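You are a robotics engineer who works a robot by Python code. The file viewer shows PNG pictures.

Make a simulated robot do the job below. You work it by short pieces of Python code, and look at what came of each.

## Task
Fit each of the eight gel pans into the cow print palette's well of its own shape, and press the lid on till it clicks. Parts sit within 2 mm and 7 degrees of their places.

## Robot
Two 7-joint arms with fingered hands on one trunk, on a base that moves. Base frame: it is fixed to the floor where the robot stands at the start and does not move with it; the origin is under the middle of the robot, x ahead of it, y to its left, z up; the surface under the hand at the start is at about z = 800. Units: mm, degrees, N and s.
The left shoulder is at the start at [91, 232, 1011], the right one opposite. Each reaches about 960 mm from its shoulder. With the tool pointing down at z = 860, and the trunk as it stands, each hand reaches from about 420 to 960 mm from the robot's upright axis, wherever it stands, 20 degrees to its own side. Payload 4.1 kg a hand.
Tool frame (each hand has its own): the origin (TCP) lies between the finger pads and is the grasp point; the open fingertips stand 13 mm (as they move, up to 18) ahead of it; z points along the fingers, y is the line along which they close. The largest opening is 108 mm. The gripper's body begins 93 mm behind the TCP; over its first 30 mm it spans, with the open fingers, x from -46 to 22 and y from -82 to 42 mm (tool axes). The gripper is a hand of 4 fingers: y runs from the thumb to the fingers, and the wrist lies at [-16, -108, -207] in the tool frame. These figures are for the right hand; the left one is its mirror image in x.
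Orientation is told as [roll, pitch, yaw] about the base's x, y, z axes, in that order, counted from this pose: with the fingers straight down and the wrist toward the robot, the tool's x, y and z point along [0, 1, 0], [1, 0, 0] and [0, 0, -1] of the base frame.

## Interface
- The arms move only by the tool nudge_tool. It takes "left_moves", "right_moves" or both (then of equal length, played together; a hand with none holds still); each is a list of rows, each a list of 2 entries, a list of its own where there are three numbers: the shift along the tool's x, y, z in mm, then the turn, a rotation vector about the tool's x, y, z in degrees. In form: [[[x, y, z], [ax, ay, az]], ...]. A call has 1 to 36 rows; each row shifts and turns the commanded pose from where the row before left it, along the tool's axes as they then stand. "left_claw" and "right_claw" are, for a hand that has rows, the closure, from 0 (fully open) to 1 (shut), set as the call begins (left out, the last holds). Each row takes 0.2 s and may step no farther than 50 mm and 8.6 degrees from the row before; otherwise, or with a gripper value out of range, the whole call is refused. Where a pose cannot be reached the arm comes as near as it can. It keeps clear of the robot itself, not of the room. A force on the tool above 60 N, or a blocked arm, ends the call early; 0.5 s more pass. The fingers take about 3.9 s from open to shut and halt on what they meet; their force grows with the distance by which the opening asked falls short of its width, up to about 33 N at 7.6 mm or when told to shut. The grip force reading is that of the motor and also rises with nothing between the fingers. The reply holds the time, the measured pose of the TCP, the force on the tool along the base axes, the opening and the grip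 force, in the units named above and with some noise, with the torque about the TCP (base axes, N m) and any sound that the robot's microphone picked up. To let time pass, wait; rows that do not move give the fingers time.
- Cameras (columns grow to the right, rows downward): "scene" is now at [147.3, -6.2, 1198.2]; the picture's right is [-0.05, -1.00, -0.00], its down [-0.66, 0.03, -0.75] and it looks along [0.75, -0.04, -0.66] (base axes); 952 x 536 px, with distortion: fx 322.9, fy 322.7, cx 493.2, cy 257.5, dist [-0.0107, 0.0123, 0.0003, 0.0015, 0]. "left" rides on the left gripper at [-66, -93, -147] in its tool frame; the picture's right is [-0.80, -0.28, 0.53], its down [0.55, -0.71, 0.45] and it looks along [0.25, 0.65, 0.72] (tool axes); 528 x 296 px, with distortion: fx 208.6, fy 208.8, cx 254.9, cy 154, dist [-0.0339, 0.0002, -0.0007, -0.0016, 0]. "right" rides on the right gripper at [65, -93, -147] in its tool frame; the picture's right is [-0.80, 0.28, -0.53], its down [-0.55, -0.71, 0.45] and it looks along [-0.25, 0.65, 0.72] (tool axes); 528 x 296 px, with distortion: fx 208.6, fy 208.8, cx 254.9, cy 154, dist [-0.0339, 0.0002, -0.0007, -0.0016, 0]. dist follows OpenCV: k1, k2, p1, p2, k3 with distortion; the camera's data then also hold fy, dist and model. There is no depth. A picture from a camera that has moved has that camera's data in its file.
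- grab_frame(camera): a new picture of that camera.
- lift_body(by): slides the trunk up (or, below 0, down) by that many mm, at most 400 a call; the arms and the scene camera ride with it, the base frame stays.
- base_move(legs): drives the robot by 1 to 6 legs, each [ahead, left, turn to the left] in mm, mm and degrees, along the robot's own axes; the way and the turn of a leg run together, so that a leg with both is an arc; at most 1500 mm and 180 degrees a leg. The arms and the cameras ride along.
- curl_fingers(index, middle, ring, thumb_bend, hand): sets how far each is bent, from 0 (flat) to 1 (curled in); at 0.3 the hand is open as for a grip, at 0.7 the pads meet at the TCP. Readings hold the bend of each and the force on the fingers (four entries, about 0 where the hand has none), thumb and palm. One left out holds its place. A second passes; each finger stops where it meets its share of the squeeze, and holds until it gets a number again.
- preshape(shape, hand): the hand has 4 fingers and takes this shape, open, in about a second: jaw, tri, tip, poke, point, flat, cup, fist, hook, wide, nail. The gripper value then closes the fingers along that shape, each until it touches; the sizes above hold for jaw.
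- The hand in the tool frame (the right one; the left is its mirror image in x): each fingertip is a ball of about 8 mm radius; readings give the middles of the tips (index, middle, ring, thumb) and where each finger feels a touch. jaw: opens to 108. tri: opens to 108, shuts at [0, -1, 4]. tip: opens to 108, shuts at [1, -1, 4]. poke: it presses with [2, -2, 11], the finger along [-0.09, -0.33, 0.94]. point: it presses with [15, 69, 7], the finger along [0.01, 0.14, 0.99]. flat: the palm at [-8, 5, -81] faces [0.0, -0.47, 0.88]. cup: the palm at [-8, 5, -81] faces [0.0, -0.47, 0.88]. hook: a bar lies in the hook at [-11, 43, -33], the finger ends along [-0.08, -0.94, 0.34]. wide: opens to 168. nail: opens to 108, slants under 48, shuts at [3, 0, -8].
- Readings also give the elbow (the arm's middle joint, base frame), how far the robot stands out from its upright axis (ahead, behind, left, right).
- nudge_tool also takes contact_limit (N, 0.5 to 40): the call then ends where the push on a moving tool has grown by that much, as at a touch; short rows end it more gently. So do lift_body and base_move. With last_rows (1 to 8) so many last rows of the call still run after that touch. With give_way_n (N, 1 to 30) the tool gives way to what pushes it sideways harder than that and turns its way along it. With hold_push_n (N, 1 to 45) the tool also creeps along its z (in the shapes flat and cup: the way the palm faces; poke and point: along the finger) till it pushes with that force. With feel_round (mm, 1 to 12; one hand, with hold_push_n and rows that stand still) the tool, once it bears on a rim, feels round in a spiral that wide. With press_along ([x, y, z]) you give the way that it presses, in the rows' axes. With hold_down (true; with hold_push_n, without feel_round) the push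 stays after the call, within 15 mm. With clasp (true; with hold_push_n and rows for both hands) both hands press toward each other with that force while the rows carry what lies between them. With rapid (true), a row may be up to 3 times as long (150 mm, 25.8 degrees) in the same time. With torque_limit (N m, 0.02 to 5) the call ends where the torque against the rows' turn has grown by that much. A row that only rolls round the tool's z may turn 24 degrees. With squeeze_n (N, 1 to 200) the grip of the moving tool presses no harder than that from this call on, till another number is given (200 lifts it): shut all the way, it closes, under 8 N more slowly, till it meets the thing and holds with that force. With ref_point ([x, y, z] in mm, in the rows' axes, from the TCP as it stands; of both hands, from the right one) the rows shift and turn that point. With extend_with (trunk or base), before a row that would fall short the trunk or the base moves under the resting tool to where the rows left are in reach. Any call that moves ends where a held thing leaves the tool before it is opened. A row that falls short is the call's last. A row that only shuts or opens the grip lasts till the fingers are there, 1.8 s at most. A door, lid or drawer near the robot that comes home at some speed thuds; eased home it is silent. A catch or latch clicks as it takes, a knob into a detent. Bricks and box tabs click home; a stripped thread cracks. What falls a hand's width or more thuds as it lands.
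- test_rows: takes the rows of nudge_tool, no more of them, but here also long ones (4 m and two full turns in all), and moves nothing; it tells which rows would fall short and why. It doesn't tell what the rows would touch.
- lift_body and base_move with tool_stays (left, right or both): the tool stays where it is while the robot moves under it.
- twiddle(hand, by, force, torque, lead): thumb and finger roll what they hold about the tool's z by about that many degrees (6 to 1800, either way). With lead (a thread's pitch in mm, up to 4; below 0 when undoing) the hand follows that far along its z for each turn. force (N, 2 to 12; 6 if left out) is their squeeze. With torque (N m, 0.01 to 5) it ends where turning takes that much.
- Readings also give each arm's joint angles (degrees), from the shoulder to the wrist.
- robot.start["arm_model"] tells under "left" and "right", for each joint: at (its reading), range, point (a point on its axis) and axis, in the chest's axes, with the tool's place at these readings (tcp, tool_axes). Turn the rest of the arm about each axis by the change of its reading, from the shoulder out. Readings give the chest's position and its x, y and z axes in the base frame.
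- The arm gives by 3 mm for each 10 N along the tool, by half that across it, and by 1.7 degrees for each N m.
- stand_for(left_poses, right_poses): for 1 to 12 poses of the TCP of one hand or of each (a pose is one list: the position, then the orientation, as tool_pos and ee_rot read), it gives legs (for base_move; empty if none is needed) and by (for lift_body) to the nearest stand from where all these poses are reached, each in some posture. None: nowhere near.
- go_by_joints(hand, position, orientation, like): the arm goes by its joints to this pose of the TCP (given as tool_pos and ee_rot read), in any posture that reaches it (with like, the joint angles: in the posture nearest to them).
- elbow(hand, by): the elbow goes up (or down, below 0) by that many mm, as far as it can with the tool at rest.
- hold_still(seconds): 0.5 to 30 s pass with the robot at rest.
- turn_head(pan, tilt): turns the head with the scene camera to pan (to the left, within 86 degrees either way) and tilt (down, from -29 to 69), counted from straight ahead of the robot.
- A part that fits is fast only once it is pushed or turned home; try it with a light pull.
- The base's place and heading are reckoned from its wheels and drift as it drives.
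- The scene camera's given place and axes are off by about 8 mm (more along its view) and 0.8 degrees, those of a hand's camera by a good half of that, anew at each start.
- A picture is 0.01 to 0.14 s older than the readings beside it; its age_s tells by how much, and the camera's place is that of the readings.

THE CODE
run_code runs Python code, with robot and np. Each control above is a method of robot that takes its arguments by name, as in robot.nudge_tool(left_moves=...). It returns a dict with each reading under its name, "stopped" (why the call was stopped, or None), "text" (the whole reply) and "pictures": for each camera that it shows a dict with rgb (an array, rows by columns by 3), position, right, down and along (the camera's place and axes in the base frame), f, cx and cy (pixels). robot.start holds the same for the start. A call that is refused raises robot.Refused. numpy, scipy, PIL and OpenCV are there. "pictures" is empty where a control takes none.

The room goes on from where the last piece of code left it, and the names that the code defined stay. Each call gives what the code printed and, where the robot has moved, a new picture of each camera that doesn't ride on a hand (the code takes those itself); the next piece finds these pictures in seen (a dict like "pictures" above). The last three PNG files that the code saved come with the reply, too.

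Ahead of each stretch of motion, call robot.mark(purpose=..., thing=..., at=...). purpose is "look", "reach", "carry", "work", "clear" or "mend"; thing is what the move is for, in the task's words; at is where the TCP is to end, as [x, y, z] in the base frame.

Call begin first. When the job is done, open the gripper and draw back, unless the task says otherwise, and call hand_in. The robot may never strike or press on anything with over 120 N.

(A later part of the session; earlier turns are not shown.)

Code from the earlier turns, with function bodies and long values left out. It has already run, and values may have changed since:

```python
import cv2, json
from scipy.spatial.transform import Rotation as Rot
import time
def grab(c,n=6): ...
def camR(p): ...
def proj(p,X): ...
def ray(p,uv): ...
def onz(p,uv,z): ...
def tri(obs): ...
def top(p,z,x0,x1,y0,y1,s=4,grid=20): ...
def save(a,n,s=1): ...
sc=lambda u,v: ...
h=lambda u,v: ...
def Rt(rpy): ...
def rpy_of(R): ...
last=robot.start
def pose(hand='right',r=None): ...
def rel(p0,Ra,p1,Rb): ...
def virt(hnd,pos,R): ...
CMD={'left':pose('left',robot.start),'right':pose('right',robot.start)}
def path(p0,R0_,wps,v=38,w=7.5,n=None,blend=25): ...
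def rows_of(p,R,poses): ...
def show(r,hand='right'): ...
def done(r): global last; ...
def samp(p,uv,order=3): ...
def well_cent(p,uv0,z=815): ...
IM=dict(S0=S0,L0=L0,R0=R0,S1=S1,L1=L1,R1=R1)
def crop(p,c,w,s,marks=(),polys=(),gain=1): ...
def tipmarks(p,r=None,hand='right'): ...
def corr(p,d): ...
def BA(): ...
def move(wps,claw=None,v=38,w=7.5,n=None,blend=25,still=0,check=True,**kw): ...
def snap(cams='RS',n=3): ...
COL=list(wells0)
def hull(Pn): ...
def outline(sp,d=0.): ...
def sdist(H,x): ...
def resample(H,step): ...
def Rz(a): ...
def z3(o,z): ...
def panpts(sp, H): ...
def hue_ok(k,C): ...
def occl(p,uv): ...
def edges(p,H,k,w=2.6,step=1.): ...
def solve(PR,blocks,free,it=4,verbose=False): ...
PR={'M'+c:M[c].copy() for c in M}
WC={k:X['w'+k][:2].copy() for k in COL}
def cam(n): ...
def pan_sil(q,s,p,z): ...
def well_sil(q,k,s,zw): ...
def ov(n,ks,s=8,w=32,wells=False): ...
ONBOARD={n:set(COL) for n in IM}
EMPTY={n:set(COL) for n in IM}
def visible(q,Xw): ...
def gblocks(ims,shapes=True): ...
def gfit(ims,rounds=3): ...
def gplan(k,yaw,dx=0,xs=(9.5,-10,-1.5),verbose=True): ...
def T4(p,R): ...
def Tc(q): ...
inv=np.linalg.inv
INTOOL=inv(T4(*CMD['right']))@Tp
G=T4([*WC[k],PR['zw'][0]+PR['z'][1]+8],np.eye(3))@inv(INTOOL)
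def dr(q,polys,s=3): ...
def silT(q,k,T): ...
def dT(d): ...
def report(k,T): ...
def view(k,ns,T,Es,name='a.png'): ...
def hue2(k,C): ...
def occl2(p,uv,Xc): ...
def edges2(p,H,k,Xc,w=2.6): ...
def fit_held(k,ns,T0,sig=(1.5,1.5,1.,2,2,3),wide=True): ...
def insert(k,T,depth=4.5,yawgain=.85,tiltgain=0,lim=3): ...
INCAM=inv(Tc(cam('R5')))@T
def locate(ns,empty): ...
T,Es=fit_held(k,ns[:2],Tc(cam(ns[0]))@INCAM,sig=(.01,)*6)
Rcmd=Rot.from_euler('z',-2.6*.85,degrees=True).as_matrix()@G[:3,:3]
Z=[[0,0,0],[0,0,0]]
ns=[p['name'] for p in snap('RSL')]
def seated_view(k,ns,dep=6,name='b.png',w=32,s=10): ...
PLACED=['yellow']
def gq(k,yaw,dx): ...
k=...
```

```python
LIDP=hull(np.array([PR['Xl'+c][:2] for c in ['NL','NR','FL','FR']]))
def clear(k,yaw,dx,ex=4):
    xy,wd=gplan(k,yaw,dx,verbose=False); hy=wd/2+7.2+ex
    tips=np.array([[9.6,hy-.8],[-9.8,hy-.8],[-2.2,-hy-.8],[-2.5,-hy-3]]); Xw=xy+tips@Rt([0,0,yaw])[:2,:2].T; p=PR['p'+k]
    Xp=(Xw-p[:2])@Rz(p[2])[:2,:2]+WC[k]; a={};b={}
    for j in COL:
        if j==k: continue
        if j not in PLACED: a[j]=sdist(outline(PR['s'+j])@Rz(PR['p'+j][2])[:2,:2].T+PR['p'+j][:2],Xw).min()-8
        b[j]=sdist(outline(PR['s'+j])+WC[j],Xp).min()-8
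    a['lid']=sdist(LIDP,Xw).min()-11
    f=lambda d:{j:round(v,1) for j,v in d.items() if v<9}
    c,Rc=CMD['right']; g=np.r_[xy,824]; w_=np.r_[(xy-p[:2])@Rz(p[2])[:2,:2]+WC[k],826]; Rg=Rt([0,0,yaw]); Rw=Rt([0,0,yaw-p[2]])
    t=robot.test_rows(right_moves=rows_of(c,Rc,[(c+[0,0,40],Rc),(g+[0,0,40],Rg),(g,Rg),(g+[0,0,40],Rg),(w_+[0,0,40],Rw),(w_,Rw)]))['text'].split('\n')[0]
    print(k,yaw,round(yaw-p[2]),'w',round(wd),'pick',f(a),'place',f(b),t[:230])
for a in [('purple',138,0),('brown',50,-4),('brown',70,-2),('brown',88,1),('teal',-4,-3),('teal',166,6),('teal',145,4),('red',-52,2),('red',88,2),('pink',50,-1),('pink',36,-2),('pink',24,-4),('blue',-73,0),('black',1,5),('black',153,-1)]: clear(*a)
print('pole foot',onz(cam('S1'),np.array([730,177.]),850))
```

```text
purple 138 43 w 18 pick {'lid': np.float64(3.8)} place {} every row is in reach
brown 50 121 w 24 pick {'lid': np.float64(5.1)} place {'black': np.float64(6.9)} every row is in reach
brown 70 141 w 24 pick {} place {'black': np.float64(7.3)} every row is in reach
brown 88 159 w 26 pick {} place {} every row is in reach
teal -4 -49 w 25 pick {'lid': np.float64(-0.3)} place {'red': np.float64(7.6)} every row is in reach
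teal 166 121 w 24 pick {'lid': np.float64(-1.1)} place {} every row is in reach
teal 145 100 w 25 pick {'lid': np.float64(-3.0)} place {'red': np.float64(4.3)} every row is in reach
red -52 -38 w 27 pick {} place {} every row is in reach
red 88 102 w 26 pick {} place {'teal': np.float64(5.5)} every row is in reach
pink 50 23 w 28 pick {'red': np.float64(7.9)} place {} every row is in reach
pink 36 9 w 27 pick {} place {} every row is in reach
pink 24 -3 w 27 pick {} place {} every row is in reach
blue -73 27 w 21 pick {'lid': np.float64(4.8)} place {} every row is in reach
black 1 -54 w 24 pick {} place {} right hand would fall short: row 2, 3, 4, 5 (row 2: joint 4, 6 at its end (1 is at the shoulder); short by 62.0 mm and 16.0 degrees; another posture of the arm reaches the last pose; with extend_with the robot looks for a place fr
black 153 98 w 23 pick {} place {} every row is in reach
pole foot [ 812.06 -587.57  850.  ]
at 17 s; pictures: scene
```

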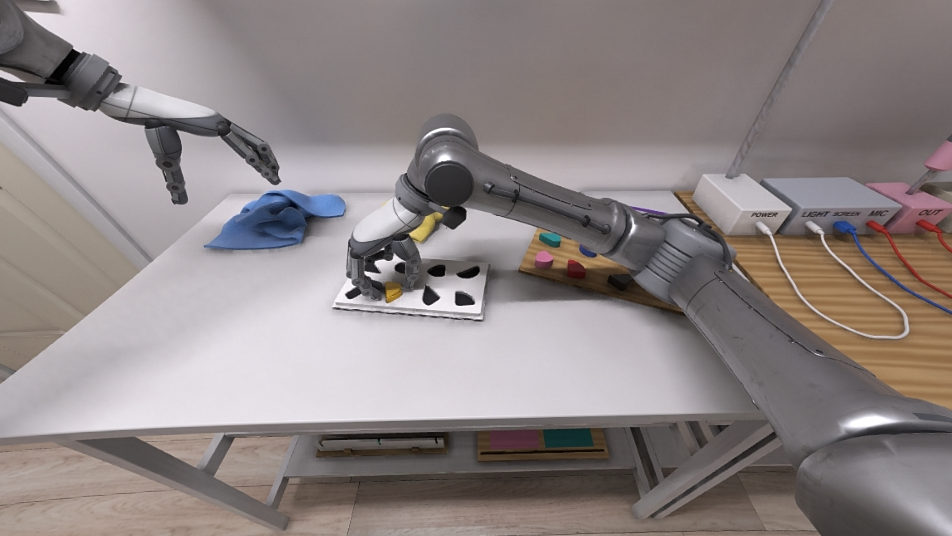

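```python
def side(n,x,s=8):
    q=cam(n); p_,R_=pose('right',IM[n]['r']); Zz,Y=np.meshgrid(np.arange(-60,20,1/s),np.arange(50,-70,-1/s),indexing='ij')
    im=np.clip(1.4*samp(q,proj(q,p_+np.stack([np.full_like(Y,x),Y,Zz],-1)@R_.T)),0,255).astype(np.uint8).copy()
    for y in range(-60,50,10):
        for z in range(-50,20,10): cv2.circle(im,((50-y)*s,(z+60)*s),2,(255,0,0),-1)
        cv2.putText(im,str(y),((50-y)*s-10,15),0,.5,(255,0,0),1)
    for z in range(-50,20,10): cv2.putText(im,str(z),(2,(z+60)*s),0,.5,(255,0,0),1)
    return im
save(np.hstack([side('S1',5),side('S3',5)]),'a.png')
save(np.hstack([top(cam(n),830,600,720,-220,-100,5,10) for n in ['R0','L0','S1']]),'b.png')
for c in ['NL','NR','FL','FR']: print(PR['Xl'+c])
print(PR['Xknob'],PR['XbNR'])
save(np.hstack([crop(IM['R2'],(350,245),50,8,gain=1.3),crop(IM['S1'],(565,215),33,12)[[min(i,791) for i in range(800)]]]),'c.png')
```

```text
[ 672.37 -136.98  828.73]
[ 579.97 -353.32  828.74]
[ 780.41 -183.54  828.76]
[ 690.94 -400.08  828.77]
[ 682.4  -268.44  848.33] [ 451.04 -322.38  806.84]
at 17 s; pictures: a.png, b.png, c.png
```

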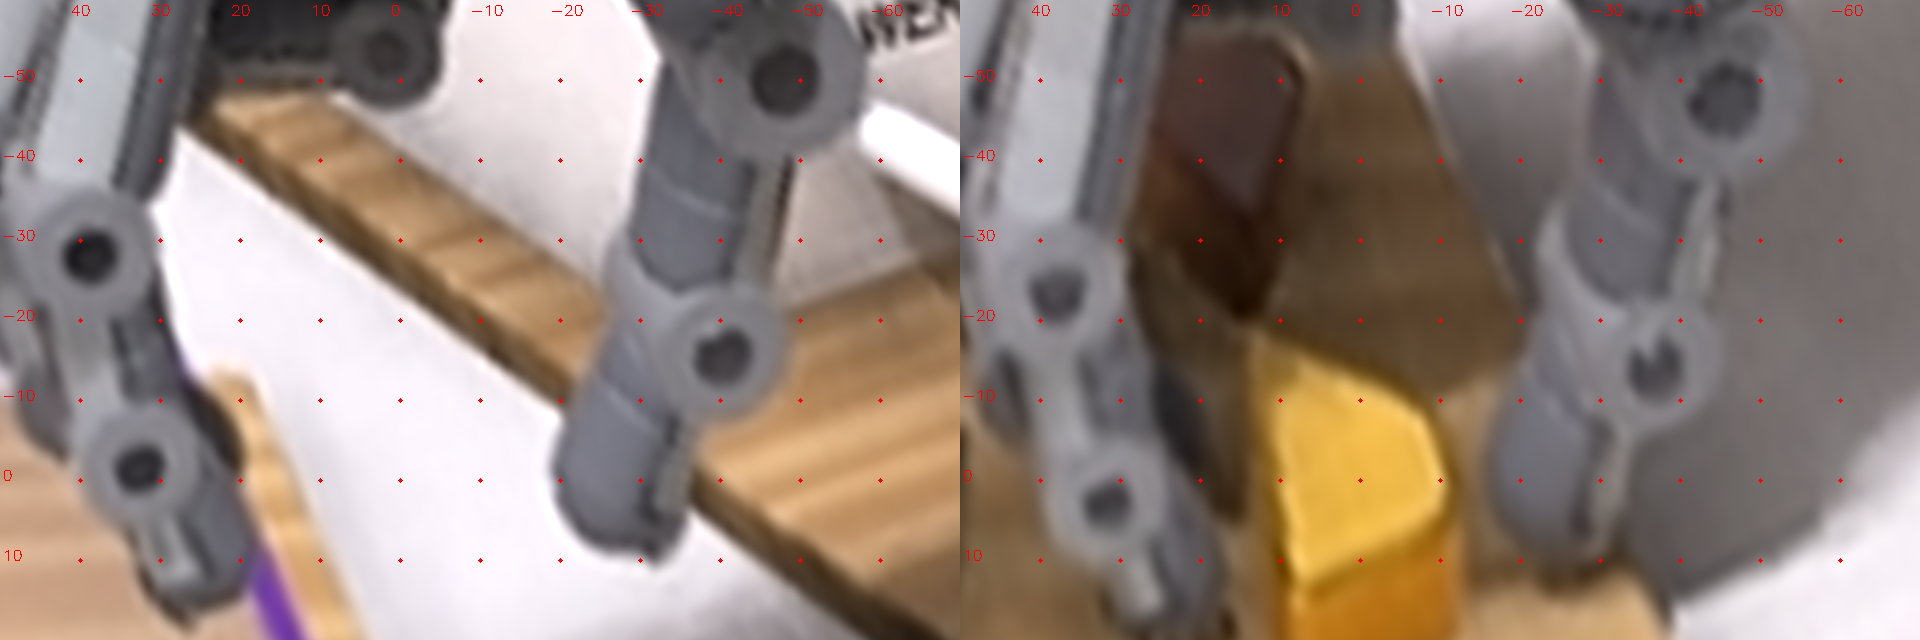

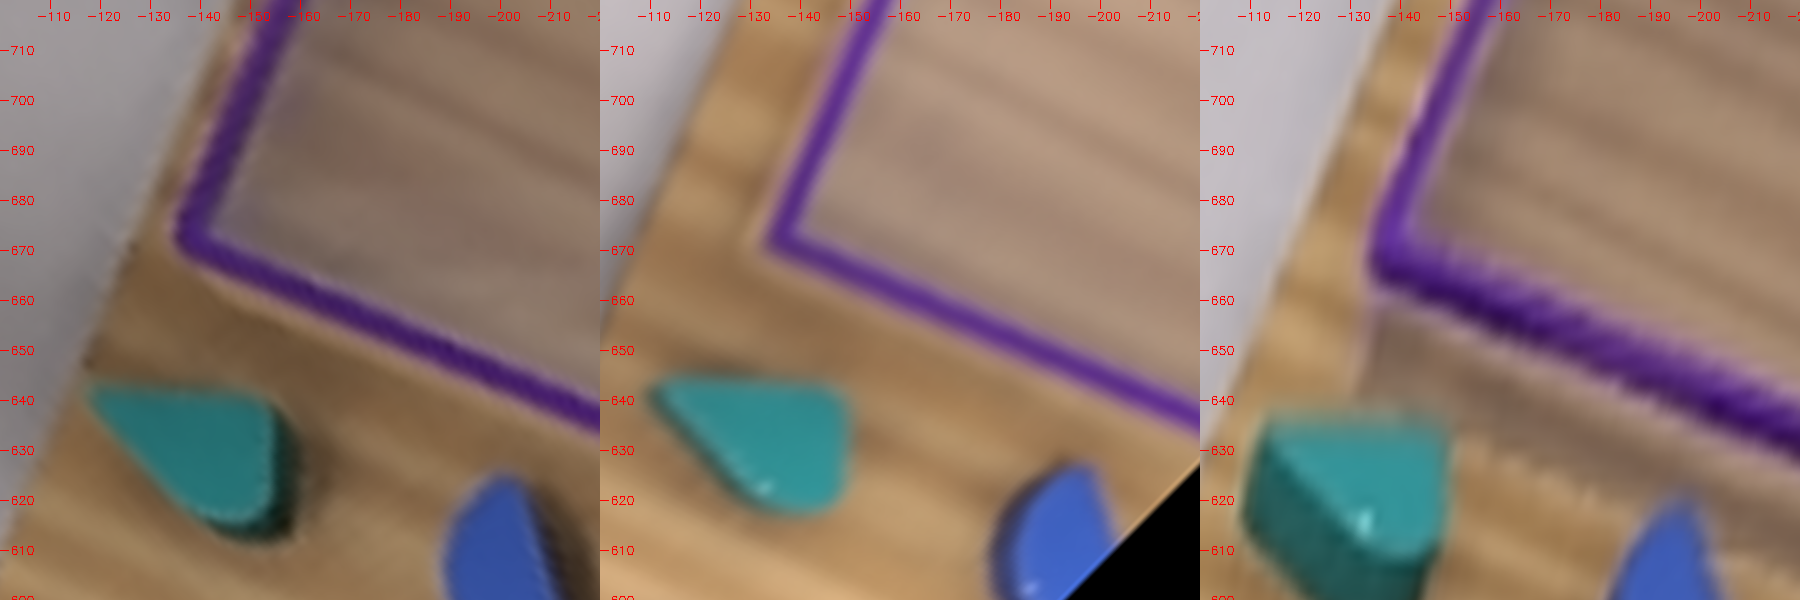

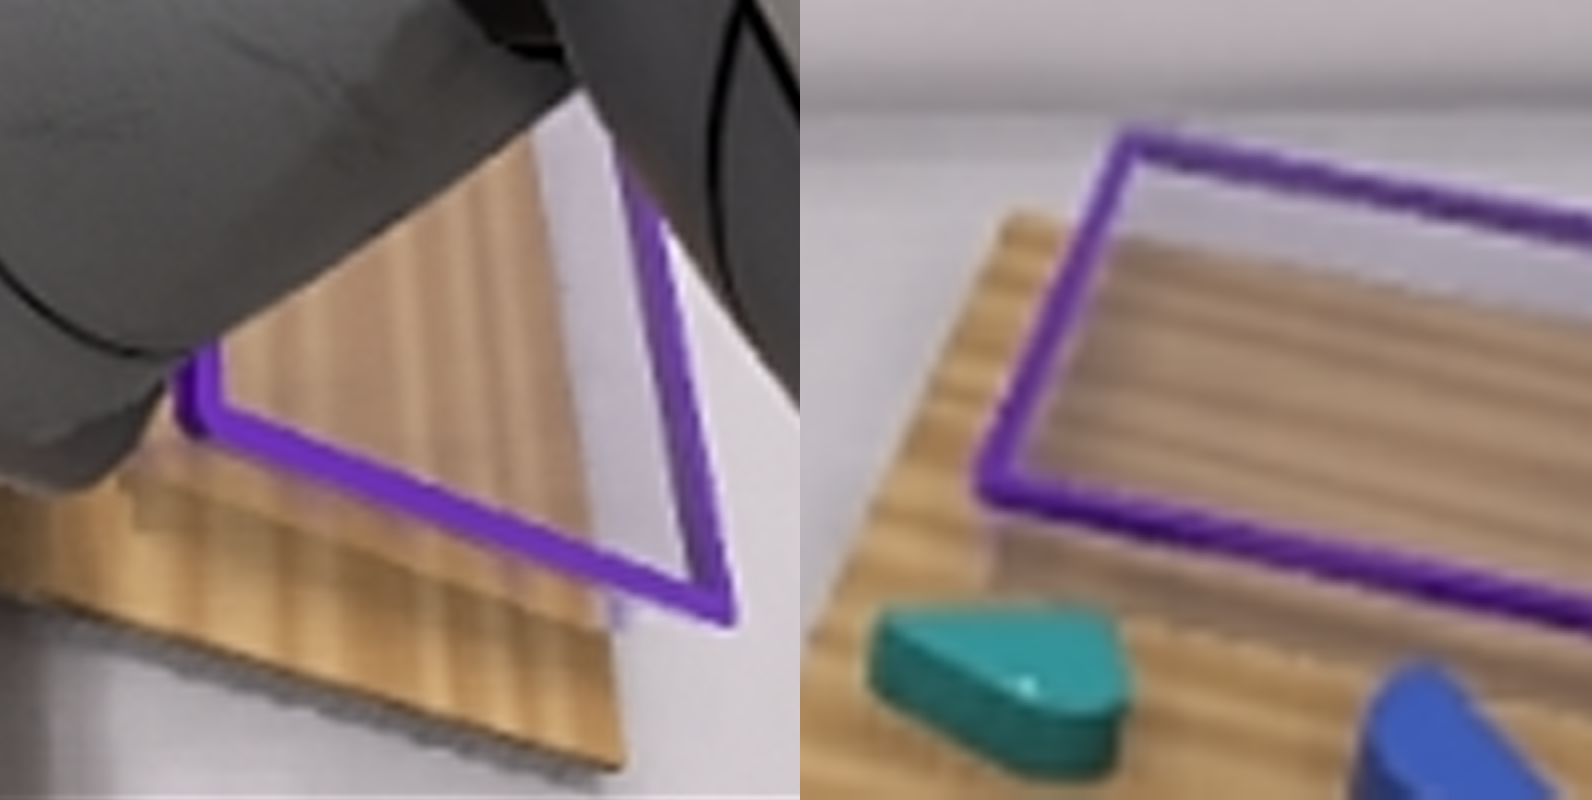

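```python
def lidclr(k,yaw,dx,ex=3.5,dy=0):
    xy,wd=gplan(k,yaw,dx,verbose=False); hy=wd/2+7.2+ex; A=Rt([0,0,yaw])[:2,:2]; xy=xy+A@[0,dy]
    F=np.array([[16.5,hy-.8+14],[-16.5,hy-.8+14]]); Th=np.array([[2,-hy-.8-10],[-7,-hy-.8-10]]); Tk=np.array([[4,-hy-.8-15],[-10,-hy-.8-15]])
    ys,an=gq(k,yaw,dx)
    print('   ',dx,ys.round(1),an.round(),'lid: fingers, thumb, knuckle',[round(sdist(LIDP,xy+P_@A.T).min()-2.2,1) for P_ in (F,Th,Tk)])
for a in [('purple',138,0),('purple',138,2),('teal',175,6),('teal',185,5),('teal',195,3),('teal',205,1),('teal',112,0),('teal',115,3),('blue',-73,-3),('blue',-76,-4),('blue',98,-1),('blue',85,-3),('black',165,-2),('black',175,-3),('brown',60,-3),('brown',80,0)]:
    clear(*a); lidclr(*a)
```

```text
purple 138 43 w 18 pick {'lid': np.float64(3.8)} place {} every row is in reach
    0 [ 15.5  15.5 -15.1] [-0. -0.  0.] lid: fingers, thumb, knuckle [np.float64(61.4), np.float64(4.3), np.float64(-1.4)]
purple 138 43 w 18 pick {'lid': np.float64(4.5)} place {} every row is in reach
    2 [ 15.5  15.5 -15. ] [-0. -0.  0.] lid: fingers, thumb, knuckle [np.float64(62.0), np.float64(4.9), np.float64(-0.8)]
teal 175 130 w 23 pick {'lid': np.float64(0.3)} place {} every row is in reach
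    6 [ 18.6  18.2 -17.3] [ 22. -24.  -2.] lid: fingers, thumb, knuckle [np.float64(61.6), np.float64(0.7), np.float64(-4.6)]
teal 185 140 w 24 pick {'lid': np.float64(2.3)} place {} every row is in reach
    5 [ 20.3  18.6 -16.8] [ 23. -30.   8.] lid: fingers, thumb, knuckle [np.float64(56.9), np.float64(2.5), np.float64(-2.8)]
teal 195 150 w 25 pick {'lid': np.float64(4.9)} place {} every row is in reach
    3 [ 21.7  18.4 -17.6] [ 36. -36.  18.] lid: fingers, thumb, knuckle [np.float64(51.9), np.float64(5.2), np.float64(-0.0)]
teal 205 160 w 28 pick {'lid': np.float64(7.8)} place {} every row is in reach
    1 [ 22.5  17.9 -19.7] [ 37. -42.  28.] lid: fingers, thumb, knuckle [np.float64(46.4), np.float64(8.4), np.float64(8.3)]
teal 112 67 w 29 pick {'lid': np.float64(1.8)} place {'red': np.float64(5.0)} every row is in reach
    0 [ 14.5  21.8 -22.6] [20. 20.  5.] lid: fingers, thumb, knuckle [np.float64(47.9), np.float64(2.2), np.float64(-3.4)]
teal 115 70 w 27 pick {'lid': np.float64(3.0)} place {'red': np.float64(5.9)} every row is in reach
    3 [ 13.3  19.9 -22.3] [29. 17. 17.] lid: fingers, thumb, knuckle [np.float64(50.7), np.float64(3.4), np.float64(-2.4)]
blue -73 27 w 21 pick {'lid': np.float64(7.1)} place {} every row is in reach
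    -3 [ 15.9  15.9 -17.5] [  0.   0. -10.] lid: fingers, thumb, knuckle [np.float64(1.9), np.float64(55.8), np.float64(57.5)]
blue -76 24 w 21 pick {'lid': np.float64(8.4)} place {} every row is in reach
    -4 [ 15.6  16.6 -17.2] [  3.   3. -13.] lid: fingers, thumb, knuckle [np.float64(3.5), np.float64(55.2), np.float64(56.6)]
blue 98 198 w 19 pick {} place {} every row is in reach
    -1 [ 16.1  16.2 -15.7] [ 19. -20.  -9.] lid: fingers, thumb, knuckle [np.float64(37.4), np.float64(11.9), np.float64(6.8)]
blue 85 185 w 20 pick {} place {} every row is in reach
    -3 [ 16.6  16.7 -15.3] [ 22. -22. -22.] lid: fingers, thumb, knuckle [np.float64(26.8), np.float64(15.6), np.float64(11.2)]
black 165 110 w 21 pick {} place {} every row is in reach
    -2 [ 17.7  16.4 -15.5] [ 53. -35. -16.] lid: fingers, thumb, knuckle [np.float64(135.2), np.float64(72.0), np.float64(66.8)]
black 175 120 w 20 pick {} place {} every row is in reach
    -3 [ 16.7  15.8 -15.5] [ 44. -45.  -6.] lid: fingers, thumb, knuckle [np.float64(130.9), np.float64(73.6), np.float64(68.2)]
brown 60 131 w 24 pick {} place {'black': np.float64(6.0)} every row is in reach
    -3 [ 15.8  16.9 -20.1] [ 30. -24.   1.] lid: fingers, thumb, knuckle [np.float64(10.0), np.float64(27.7), np.float64(25.4)]
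brown 80 151 w 25 pick {} place {} every row is in reach
    0 [ 15.6  16.6 -21.3] [ 10. -16.   9.] lid: fingers, thumb, knuckle [np.float64(25.3), np.float64(18.6), np.float64(20.0)]
at 17 s; pictures: scene
```

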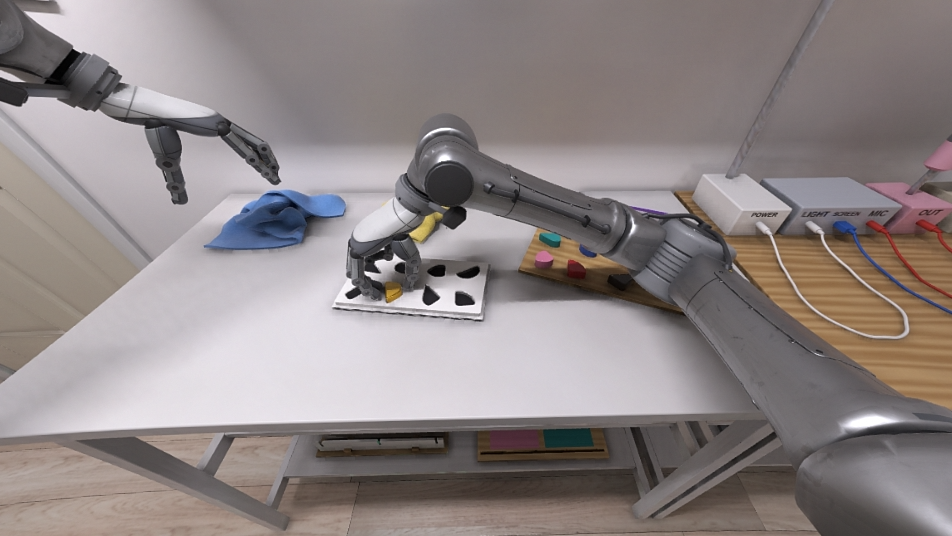

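```python
def mount():
    Ts=[inv(T4(*pose('right',IM[n]['r'])))@Tc(cam(n)) for n in IM if n[0]=='R' and 'D'+n in PR]
    return T4(np.mean([T[:3,3] for T in Ts],0),Rot.from_matrix([T[:3,:3] for T in Ts]).mean().as_matrix())
def tcp(n): return Tc(cam(n))@inv(mount())
for n in IM:
    if n[0]=='R' and 'cmd' in IM[n]: print(n,tcp(n)[:3,3]-IM[n]['cmd'][0],tcp(n)[:3,3]-IM[n]['r']['right_tool_pos'])
def locate(ns,empty,onboard=()):
    for n in ns:
        ONBOARD[n]=set(onboard); EMPTY[n]=set(empty)
        for _ in range(3):
            B=gblocks([n]); solve(PR,B,['D'+n],2)
        print(n,PR['D'+n],end='; ')
    print()
def left_(): return set(COL)-set(PLACED)
def approach(k,yaw,dx,ex=4,dy=0,zc=868,via=None):
    global GR
    xy,wd=gplan(k,yaw,dx); Rg=Rt([0,0,yaw]); xy=xy+Rg[:2,1]*dy; c,Rc=CMD['right']; GR=(k,yaw,dx,dy,wd)
    robot.mark(purpose='reach',thing=k+' gel pan',at=[*map(float,xy),824])
    move([([c[0],c[1],zc],Rc)]+(via or [])+[([*xy,zc],Rg),([*xy,845],Rg)],claw=1-(wd+2*ex)/108,blend=18)
    ns=[p['name'] for p in snap('RS')]; locate(ns,left_(),left_())
    T=tcp(ns[0]); print('tcp err',T[:3,3]-[*xy,845],rpy_of(T[:3,:3]))
    q=cam(ns[0]); save(dr(q,[pan_sil(q,PR['s'+j],PR['p'+j],PR['z']) for j in left_() if visible(q,[*PR['p'+j][:2],820])],2),'r.png')
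    return ns
ns=approach('purple',138,2,ex=5,dy=1.5)
```

```text
R2 [-0.19  0.5   1.03] [0.71 0.1  0.73]
R3 [ 1.08  0.12 -0.43] [-0.03  0.96 -0.83]
R4 [ 1.17  0.28 -0.08] [ 0.06  0.82 -0.78]
R5 [0.7  2.38 0.25] [0.44 0.81 0.79]
R6 [ 0.22 -0.86 -0.12] [ 0.22 -0.86 -0.12]
R7 [1.51 1.79 0.54] [ 0.11 -0.85 -0.06]
purple 138 2 ys [ 16.5  16.5 -16. ] normals [-0. -0.  0.] width 18.2
t 20.8 stop None | tool_pos=[575.4, -261.6, 845.1] ee_rot=[0.0, 0.2, 137.9] wrist_force=[-0.7, 0.6, -0.2] gripper_width=27.5 grasp_force=0.0 finger forces=[0.1, 0.0, 0.1, 0.1, 0.0, 0.0] fingertips=[[9.0, 21.6, 5.6], [-9.4, 22.6, 4.3], [-26.7, -7.3, -60.3], [-0.9, -21.7, 3.1]]
   right joints allow a turn about the tool's z of [230.0, -100.0]
snap 8
R8 [-0.22  0.99 -0.17 -0.07 -0.03  0.01]; S8 [-0.02 -0.09  0.07 -0.02 -0.    0.01]; 
tcp err [0.41 0.89 0.4 ] [ -0.01   0.38 137.95]
at 21 s; pictures: scene, r.png
```

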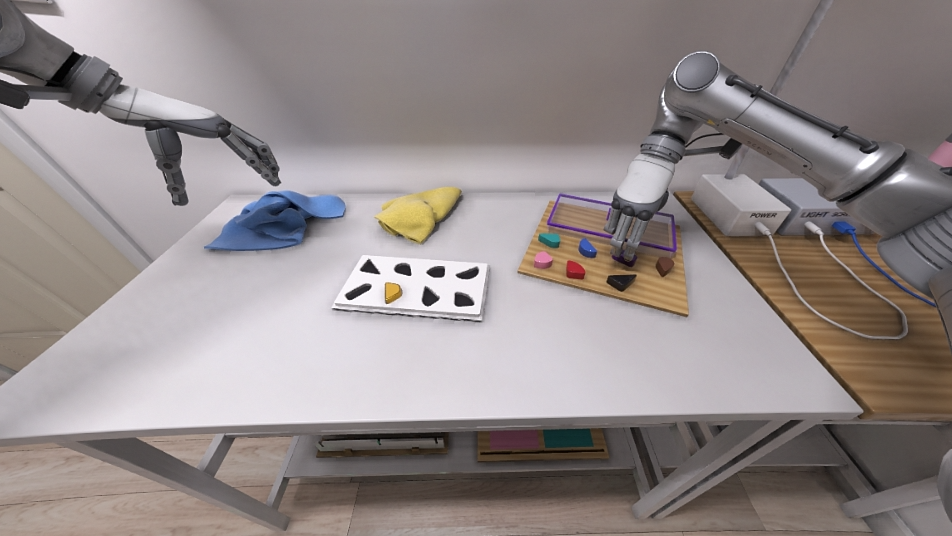

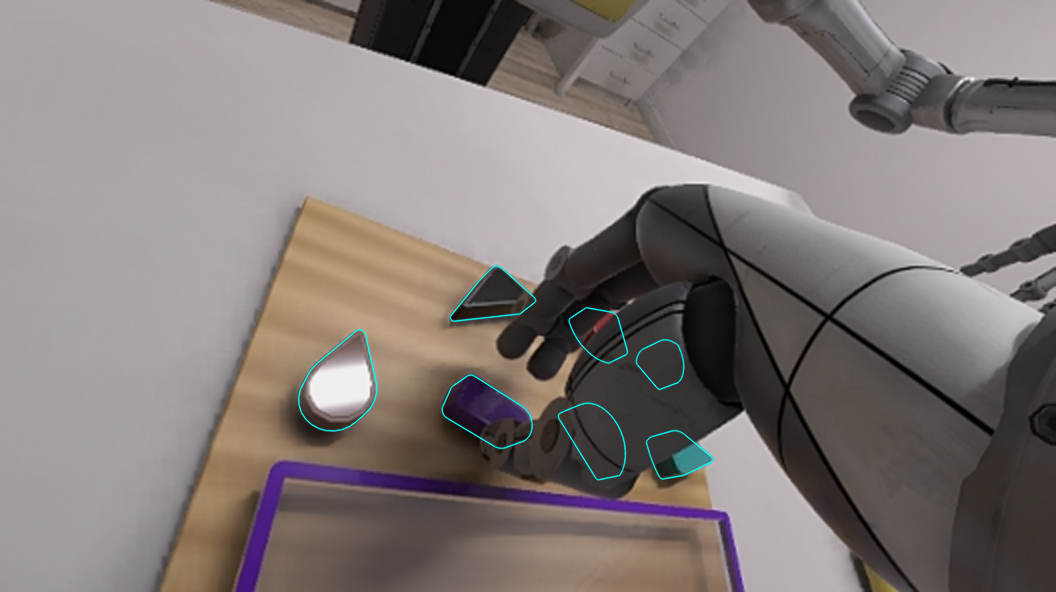

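```python
def descend(ns,z=823.7,lim=3):
    k,yaw,dx,dy,wd=GR; c,Rc=CMD['right']; e=tcp(ns[0])[:3,3]-c; tg=np.r_[c[:2],z]-e
    kw=dict(contact_limit=lim) if lim else {}
    r=move([(tg,Rc)],v=5 if lim else 10,check=False,**kw)
    if r['stopped']: CMD['right']=(np.r_[tg[:2],r['right_tool_pos'][2]-e[2]],Rc)
    return r
def grip(sq=8):
    global INCAM,INTOOL,NG
    k=GR[0]
    r=done(robot.nudge_tool(right_moves=[Z],right_claw=1,squeeze_n=sq))
    ns=[p['name'] for p in snap('RS')]; locate(ns,left_(),left_()-{k}); NG=ns
    Tp=T4([*PR['p'+k][:2],PR['z'][0]],Rz(PR['p'+k][2]))
    T,Es=fit_held(k,ns,Tp,sig=(2,2,.4,1.5,1.5,4))
    INCAM=inv(Tc(cam(ns[0])))@T; INTOOL=inv(tcp(ns[0]))@T
    save(np.hstack([crop(cam(n),proj(cam(n),T[:3,3]-[0,0,8]),32,9,Es.get(n,()),[silT(cam(n),k,T)],1.3) for n in ns]),'a.png')
r=descend(ns)
if not r['stopped']: grip()
```

```text
t 22.7 stop None | tool_pos=[574.7, -262.0, 823.4] ee_rot=[0.0, 0.2, 137.8] wrist_force=[-0.6, -0.2, 1.0] gripper_width=27.5 grasp_force=0.0 finger forces=[0.0, 0.0, 0.0, 0.0, 0.1, 0.0] fingertips=[[9.0, 21.6, 5.6], [-9.4, 22.6, 4.3], [-26.7, -7.3, -60.3], [-0.9, -21.7, 3.1]]
   right joints allow a turn about the tool's z of [230.0, -100.0]
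t 24.2 stop None | tool_pos=[574.4, -261.8, 823.7] ee_rot=[0.0, 0.2, 137.9] wrist_force=[0.0, -0.3, -0.3] gripper_width=12.7 grasp_force=8.6 finger forces=[4.4, 3.3, 0.0, 0.0, 7.6, 0.0] fingertips=[[10.2, 13.9, 4.7], [-9.1, 15.3, 3.5], [-27.3, -7.4, -64.8], [-0.1, -15.9, 2.5]]
   left_mean force [-0.03, 0.11, 0.13]
   right_mean force [-0.14, -0.07, -0.01]
   right_touch [[9.8, 9.3, 5.9], [-8.6, 9.5, 3.9], None, [-0.1, -9.1, 2.7]]
   right joints allow a turn about the tool's z of [230.0, -100.0]
snap 9
R9 [-0.36  0.33 -0.17 -0.03 -0.04  0.06]; S9 [-0.02 -0.09  0.02 -0.02 -0.    0.01]; 
held d [ 1.75  1.67  0.07 -0.38 -0.32  1.17] +- [0.45 0.26 0.4  1.38 1.47 1.36] [23, 0]
at 24 s; pictures: scene, a.png
```

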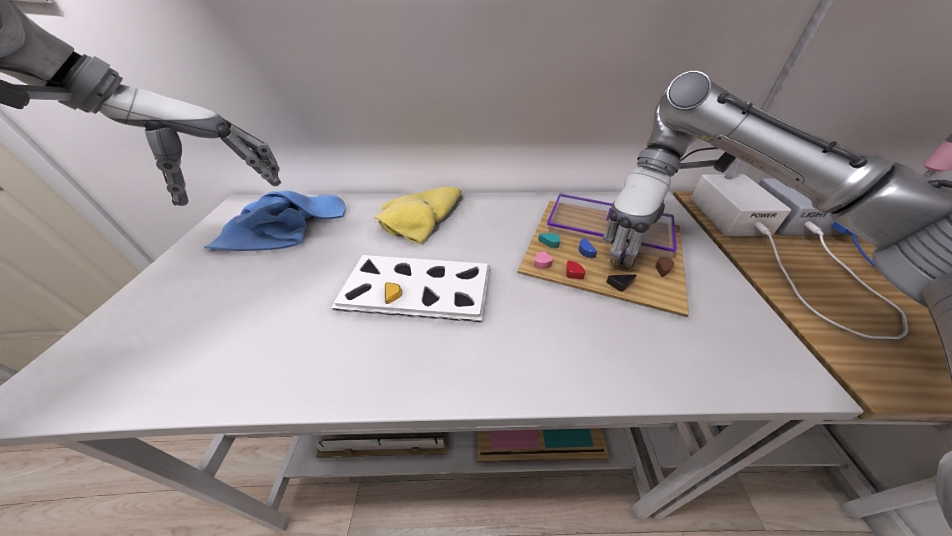

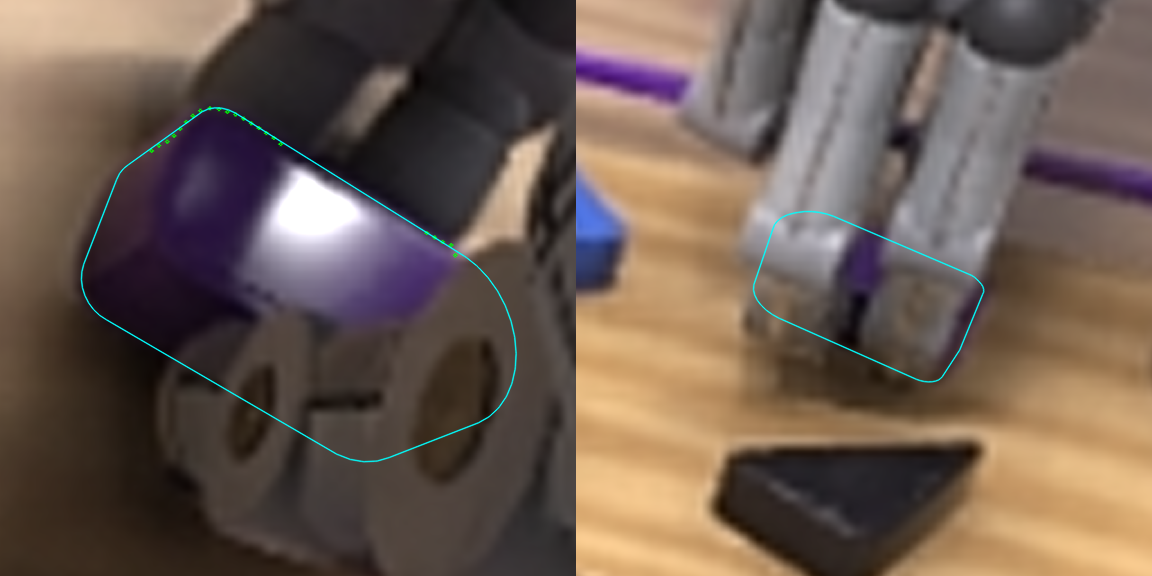

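```python
def carry(zc=868,hov=9,mid=None):
    global HT,HN,INCAM
    k=GR[0]; G=T4([*WC[k],PR['zw'][0]+PR['z'][1]+hov],np.eye(3))@inv(INTOOL); yaw=rpy_of(G[:3,:3])[2]; Rg=Rt([0,0,yaw]); g=G[:3,3]
    robot.mark(purpose='carry',thing=k+' gel pan',at=(g-[0,0,hov+2]).tolist())
    c,Rc=CMD['right']; d=(g-c)[:2]; d/=np.linalg.norm(d)
    move([([c[0],c[1],zc+3],Rc),([*(g[:2]-5*d),zc],Rg),(g,Rg)],blend=18)
    measure()
def measure(sig=(1.2,1.2,.7,1.5,1.5,3)):
    global HT,HN,INCAM
    k=GR[0]; HN=ns=[p['name'] for p in snap('RSL')]; locate(ns,left_())
    T0=Tc(cam(ns[0]))@INCAM; report(k,T0)
    HT,Es=fit_held(k,ns,T0,sig=sig); report(k,HT); view(k,ns,HT,Es)
    q=cam(ns[0]); save(dr(q,[well_sil(q,j,PR['s'+j],PR['zw']) for j in left_() if visible(q,[*WC[j],813])],2),'r.png')
carry()
```

```text
t 28.8 stop None | tool_pos=[512.2, 204.5, 836.9] ee_rot=[0.0, -0.1, 41.3] wrist_force=[-0.4, 0.3, 1.1] gripper_width=12.1 grasp_force=7.6 finger forces=[4.3, 2.9, 0.0, 0.0, 7.3, 0.0] fingertips=[[10.2, 13.9, 4.7], [-9.1, 15.3, 3.5], [-27.0, -4.4, -71.3], [-0.1, -15.9, 2.5]]
   right_touch [[10.4, 9.0, 5.4], [-10.2, 9.0, 3.6], None, [-0.4, -9.4, 2.9]]
   right joints allow a turn about the tool's z of [100.0, -150.0]
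snap 10
R10 [ 0.41 -0.61  1.42  0.13 -0.01  0.02]; S10 [-0.08  0.12  0.07  0.   -0.01  0.  ]; L10 [ 0.5   0.22 -0.01 -0.05  0.09  0.12]; 
purple bottom - well [3.29 0.73 8.36] rpy [ 0.03 -0.56 -0.03]
held d [-1.08  0.46  0.51 -0.19  0.56  0.45] +- [0.32 0.24 0.32 1.3  1.3  1.08] [42, 28, 37]
purple bottom - well [2.05 1.14 8.86] rpy [-0.16  0.    0.41]
at 29 s; pictures: scene, a.png, r.png
```

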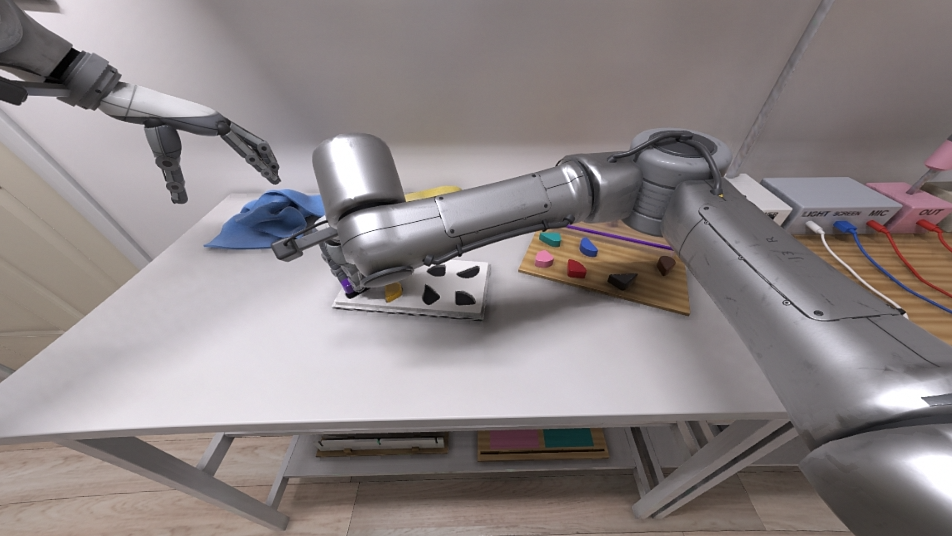

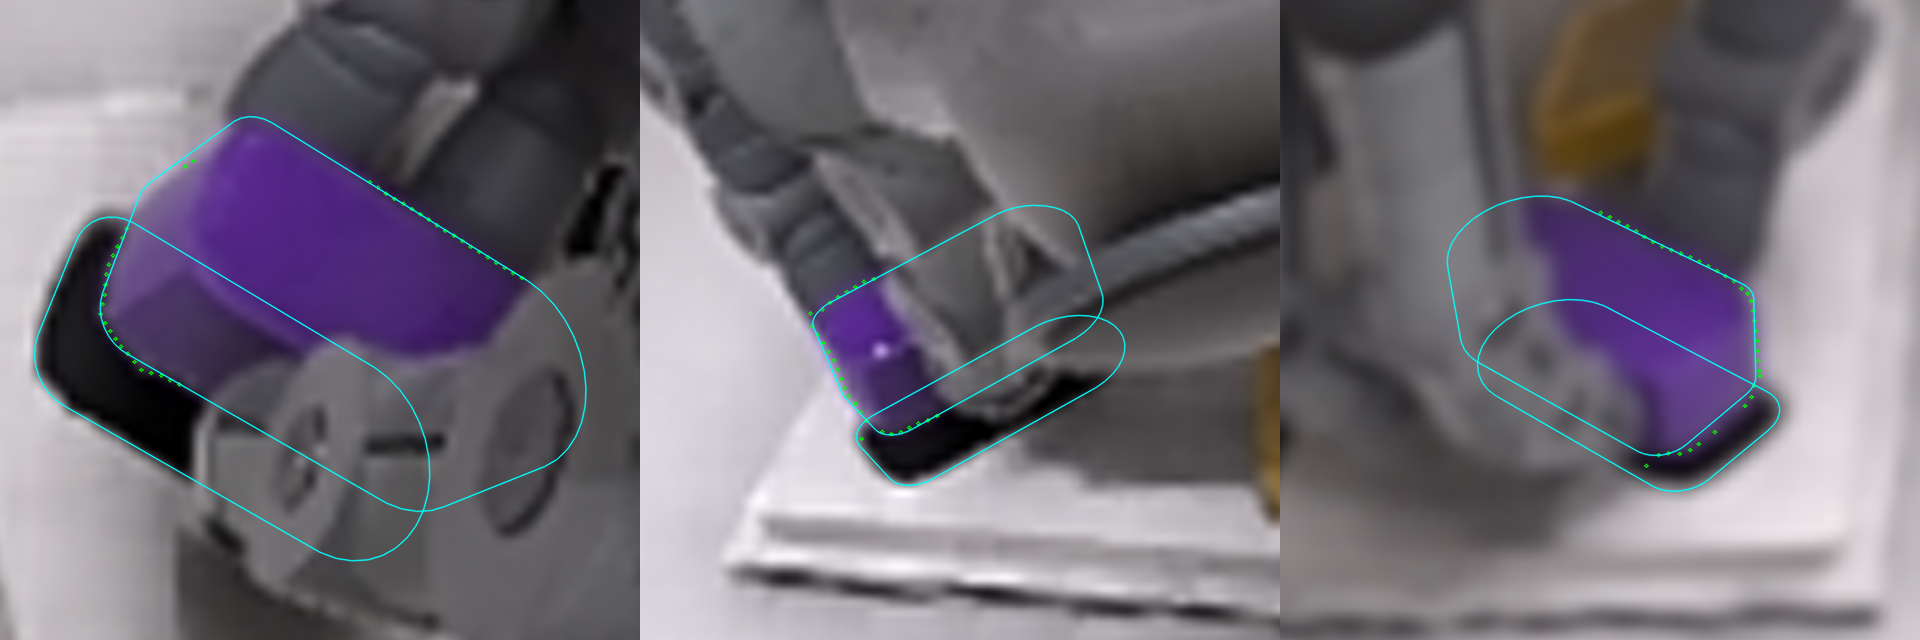

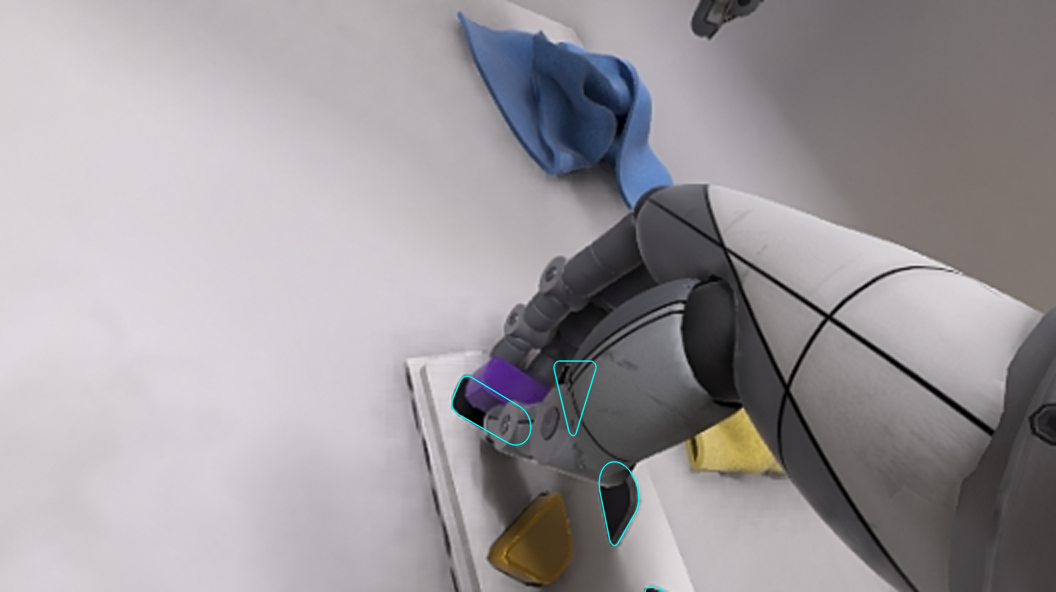

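```python
def gfit(ims,rounds=2,pr='Mz'):
    for _ in range(rounds):
        B=gblocks(ims); free=sorted({k for f,ns,r in B for k in ns}); A,off=solve(PR,B,free,2,True)
    print()
    for k in free:
        if k[0] in pr or (k[0]=='D' and k[1:] in ims[-3:]): print(k,PR[k])
USE=[n for n in IM if n[1:] not in('6','4')]
t=time.time(); gfit(USE); print(time.time()-t)
k='purple'
for sub in [HN,HN[:1],HN[1:]]:
    T,Es=fit_held(k,sub,Tc(cam(HN[0]))@INCAM,sig=(1.5,1.5,.7,1.5,1.5,3)); report(k,T)
    if sub is HN: HT=T
print({n:PR['D'+n].round(2).tolist() for n in USE if n[0]=='R'})
```

```text
640.4 625.8 624.6 623.7 
DL10 [ 0.43  0.06 -0.   -0.02  0.07  0.11]
DR10 [ 0.41 -0.41  0.83  0.08  0.01  0.01]
DS10 [-0.09  0.11  0.06  0.   -0.   -0.01]
Mleft [ 1.33  9.    6.85 -0.36  0.05 -0.08]
Mright [-3.7   1.    3.21 -0.25 -0.46 -0.66]
Mscene [-2.71 -0.34 -4.74  0.   -0.07 -0.63]
z [824.08  16.14]
zw [813.07   0.77]
5.342137575149536
held d [-0.8   0.54  0.79 -0.17  0.46  0.76] +- [0.31 0.24 0.32 1.3  1.3  1.06] [43, 28, 36]
purple bottom - well [2.01 1.02 8.96] rpy [-0.15 -0.05  0.71]
held d [-0.35  0.65  0.13 -0.08  0.32  1.31] +- [0.5  0.31 0.65 1.42 1.43 1.18] [44]
purple bottom - well [2.5  1.16 8.31] rpy [-0.06 -0.19  1.26]
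held d [-1.21  0.47  0.48  0.15  0.34 -2.19] +- [0.39 0.39 0.39 1.36 1.39 2.01] [28, 43]
purple bottom - well [1.63 1.05 8.65] rpy [ 0.2  -0.17 -2.24]
{'R0': [0.16, 0.54, -0.69, -0.12, -0.01, -0.02], 'R1': [-0.2, 0.19, 0.49, -0.02, -0.09, -0.02], 'R2': [0.19, -0.13, 0.32, 0.01, 0.03, 0.01], 'R3': [-0.27, -0.32, -0.55, 0.03, 0.06, -0.04], 'R5': [-0.26, -0.16, -0.04, 0.02, -0.03, -0.01], 'R7': [-0.13, -0.47, -0.1, 0.04, -0.01, -0.01], 'R8': [0.05, 0.72, -0.06, -0.06, 0.0, -0.0], 'R9': [-0.1, 0.08, -0.15, -0.01, -0.01, 0.03], 'R10': [0.41, -0.41, 0.83, 0.08, 0.01, 0.01]}
at 29 s; pictures: none, as the robot has not moved
```

```python
def insert(depth=2.6,yawgain=.85,tiltgain=0,lim=3):
    global INCAM,HN,HT
    k=GR[0]; T=HT; INCAM=inv(Tc(cam(HN[0])))@T
    off,e=report(k,T); b=T[:3,3]-T[:3,2]*PR['z'][1]; c,Rc=CMD['right']; z0=last['right_tool_pos'][2]
    dR=Rot.from_euler('xyz',[-e[0]*tiltgain,-e[1]*tiltgain,-e[2]*yawgain],degrees=True).as_matrix()
    c1=b+dR@(c-b)-off; R1_=dR@Rc
    ps=[(c1+[0,0,z],R1_) for z in [(off[2]+3)/2,3,1,-1,-depth]]
    r=done(robot.nudge_tool(right_moves=rows_of(c,Rc,ps),contact_limit=lim))
    CMD['right']=ps[-1] if not r['stopped'] else (np.r_[c1[:2],c[2]+r['right_tool_pos'][2]-z0],R1_)
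    HN=ns=[p['name'] for p in snap('RSL')]; locate(ns,left_()-{k})
    HT=Tc(cam(ns[0]))@INCAM; off,e=report(k,HT); view(k,ns,HT,{}); return off
def release(ex=3.5):
    k=GR[0]; c,Rc=CMD['right']
    robot.mark(purpose='clear',thing=k+' gel pan',at=[float(c[0]),float(c[1]),868.])
    done(robot.nudge_tool(right_moves=[Z],right_claw=1-(GR[4]+2*ex)/108))
    PLACED.append(k); ns=[p['name'] for p in snap('RSL')]; locate(ns,left_()); seated_view(k,ns)
off=insert()
if off[2]<-.3 and np.linalg.norm(off[:2])<1.4: release()
```

```text
purple bottom - well [2.01 1.02 8.96] rpy [-0.15 -0.05  0.71]
t 30.3 stop None | tool_pos=[510.4, 204.2, 827.5] ee_rot=[0.0, 0.0, 40.7] wrist_force=[0.4, 0.6, 2.8] gripper_width=12.5 grasp_force=8.1 finger forces=[5.3, 3.1, 0.0, 0.0, 9.7, 0.1] fingertips=[[8.9, 13.5, 5.8], [-9.4, 15.7, 3.7], [-27.0, -4.4, -71.3], [-0.1, -15.9, 2.5]]
   right_touch [[9.7, 9.4, 4.7], [-9.9, 9.6, 4.1], None, [0.1, -10.9, 5.3]]
   right joints allow a turn about the tool's z of [100.0, -150.0]
snap 11
R11 [ 0.    0.14 -0.09 -0.02  0.    0.  ]; S11 [-0.11  0.08 -0.08  0.   -0.01  0.02]; L11 [ 0.17  0.09 -0.05 -0.01  0.03  0.02]; 
purple bottom - well [-0.9   0.31 -0.49] rpy [-0.47  0.1   0.22]
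t 31.8 stop None | tool_pos=[510.2, 204.2, 827.2] ee_rot=[0.0, 0.0, 40.7] wrist_force=[-0.2, 1.2, 1.8] gripper_width=28.0 grasp_force=4.0 finger forces=[0.8, 0.1, 0.0, 0.0, 1.4, 0.1] fingertips=[[8.9, 22.6, 4.7], [-9.3, 20.1, 4.1], [-27.1, -7.4, -60.8], [-1.0, -23.3, 3.3]]
   left_mean force [0.06, 0.04, -0.09]
   right_mean force [0.15, 0.1, 2.55]
   right_touch [[14.3, 22.4, 12.7], None, None, [2.0, -27.0, 12.7]]
   right joints allow a turn about the tool's z of [100.0, -150.0]
snap 12
R12 [ 0.1   0.01 -0.05 -0.    0.01 -0.01]; S12 [-0.11  0.09 -0.1   0.   -0.01  0.02]; L12 [ 0.09  0.1  -0.01 -0.01  0.02  0.01];
at 32 s; pictures: scene, a.png, b.png
```

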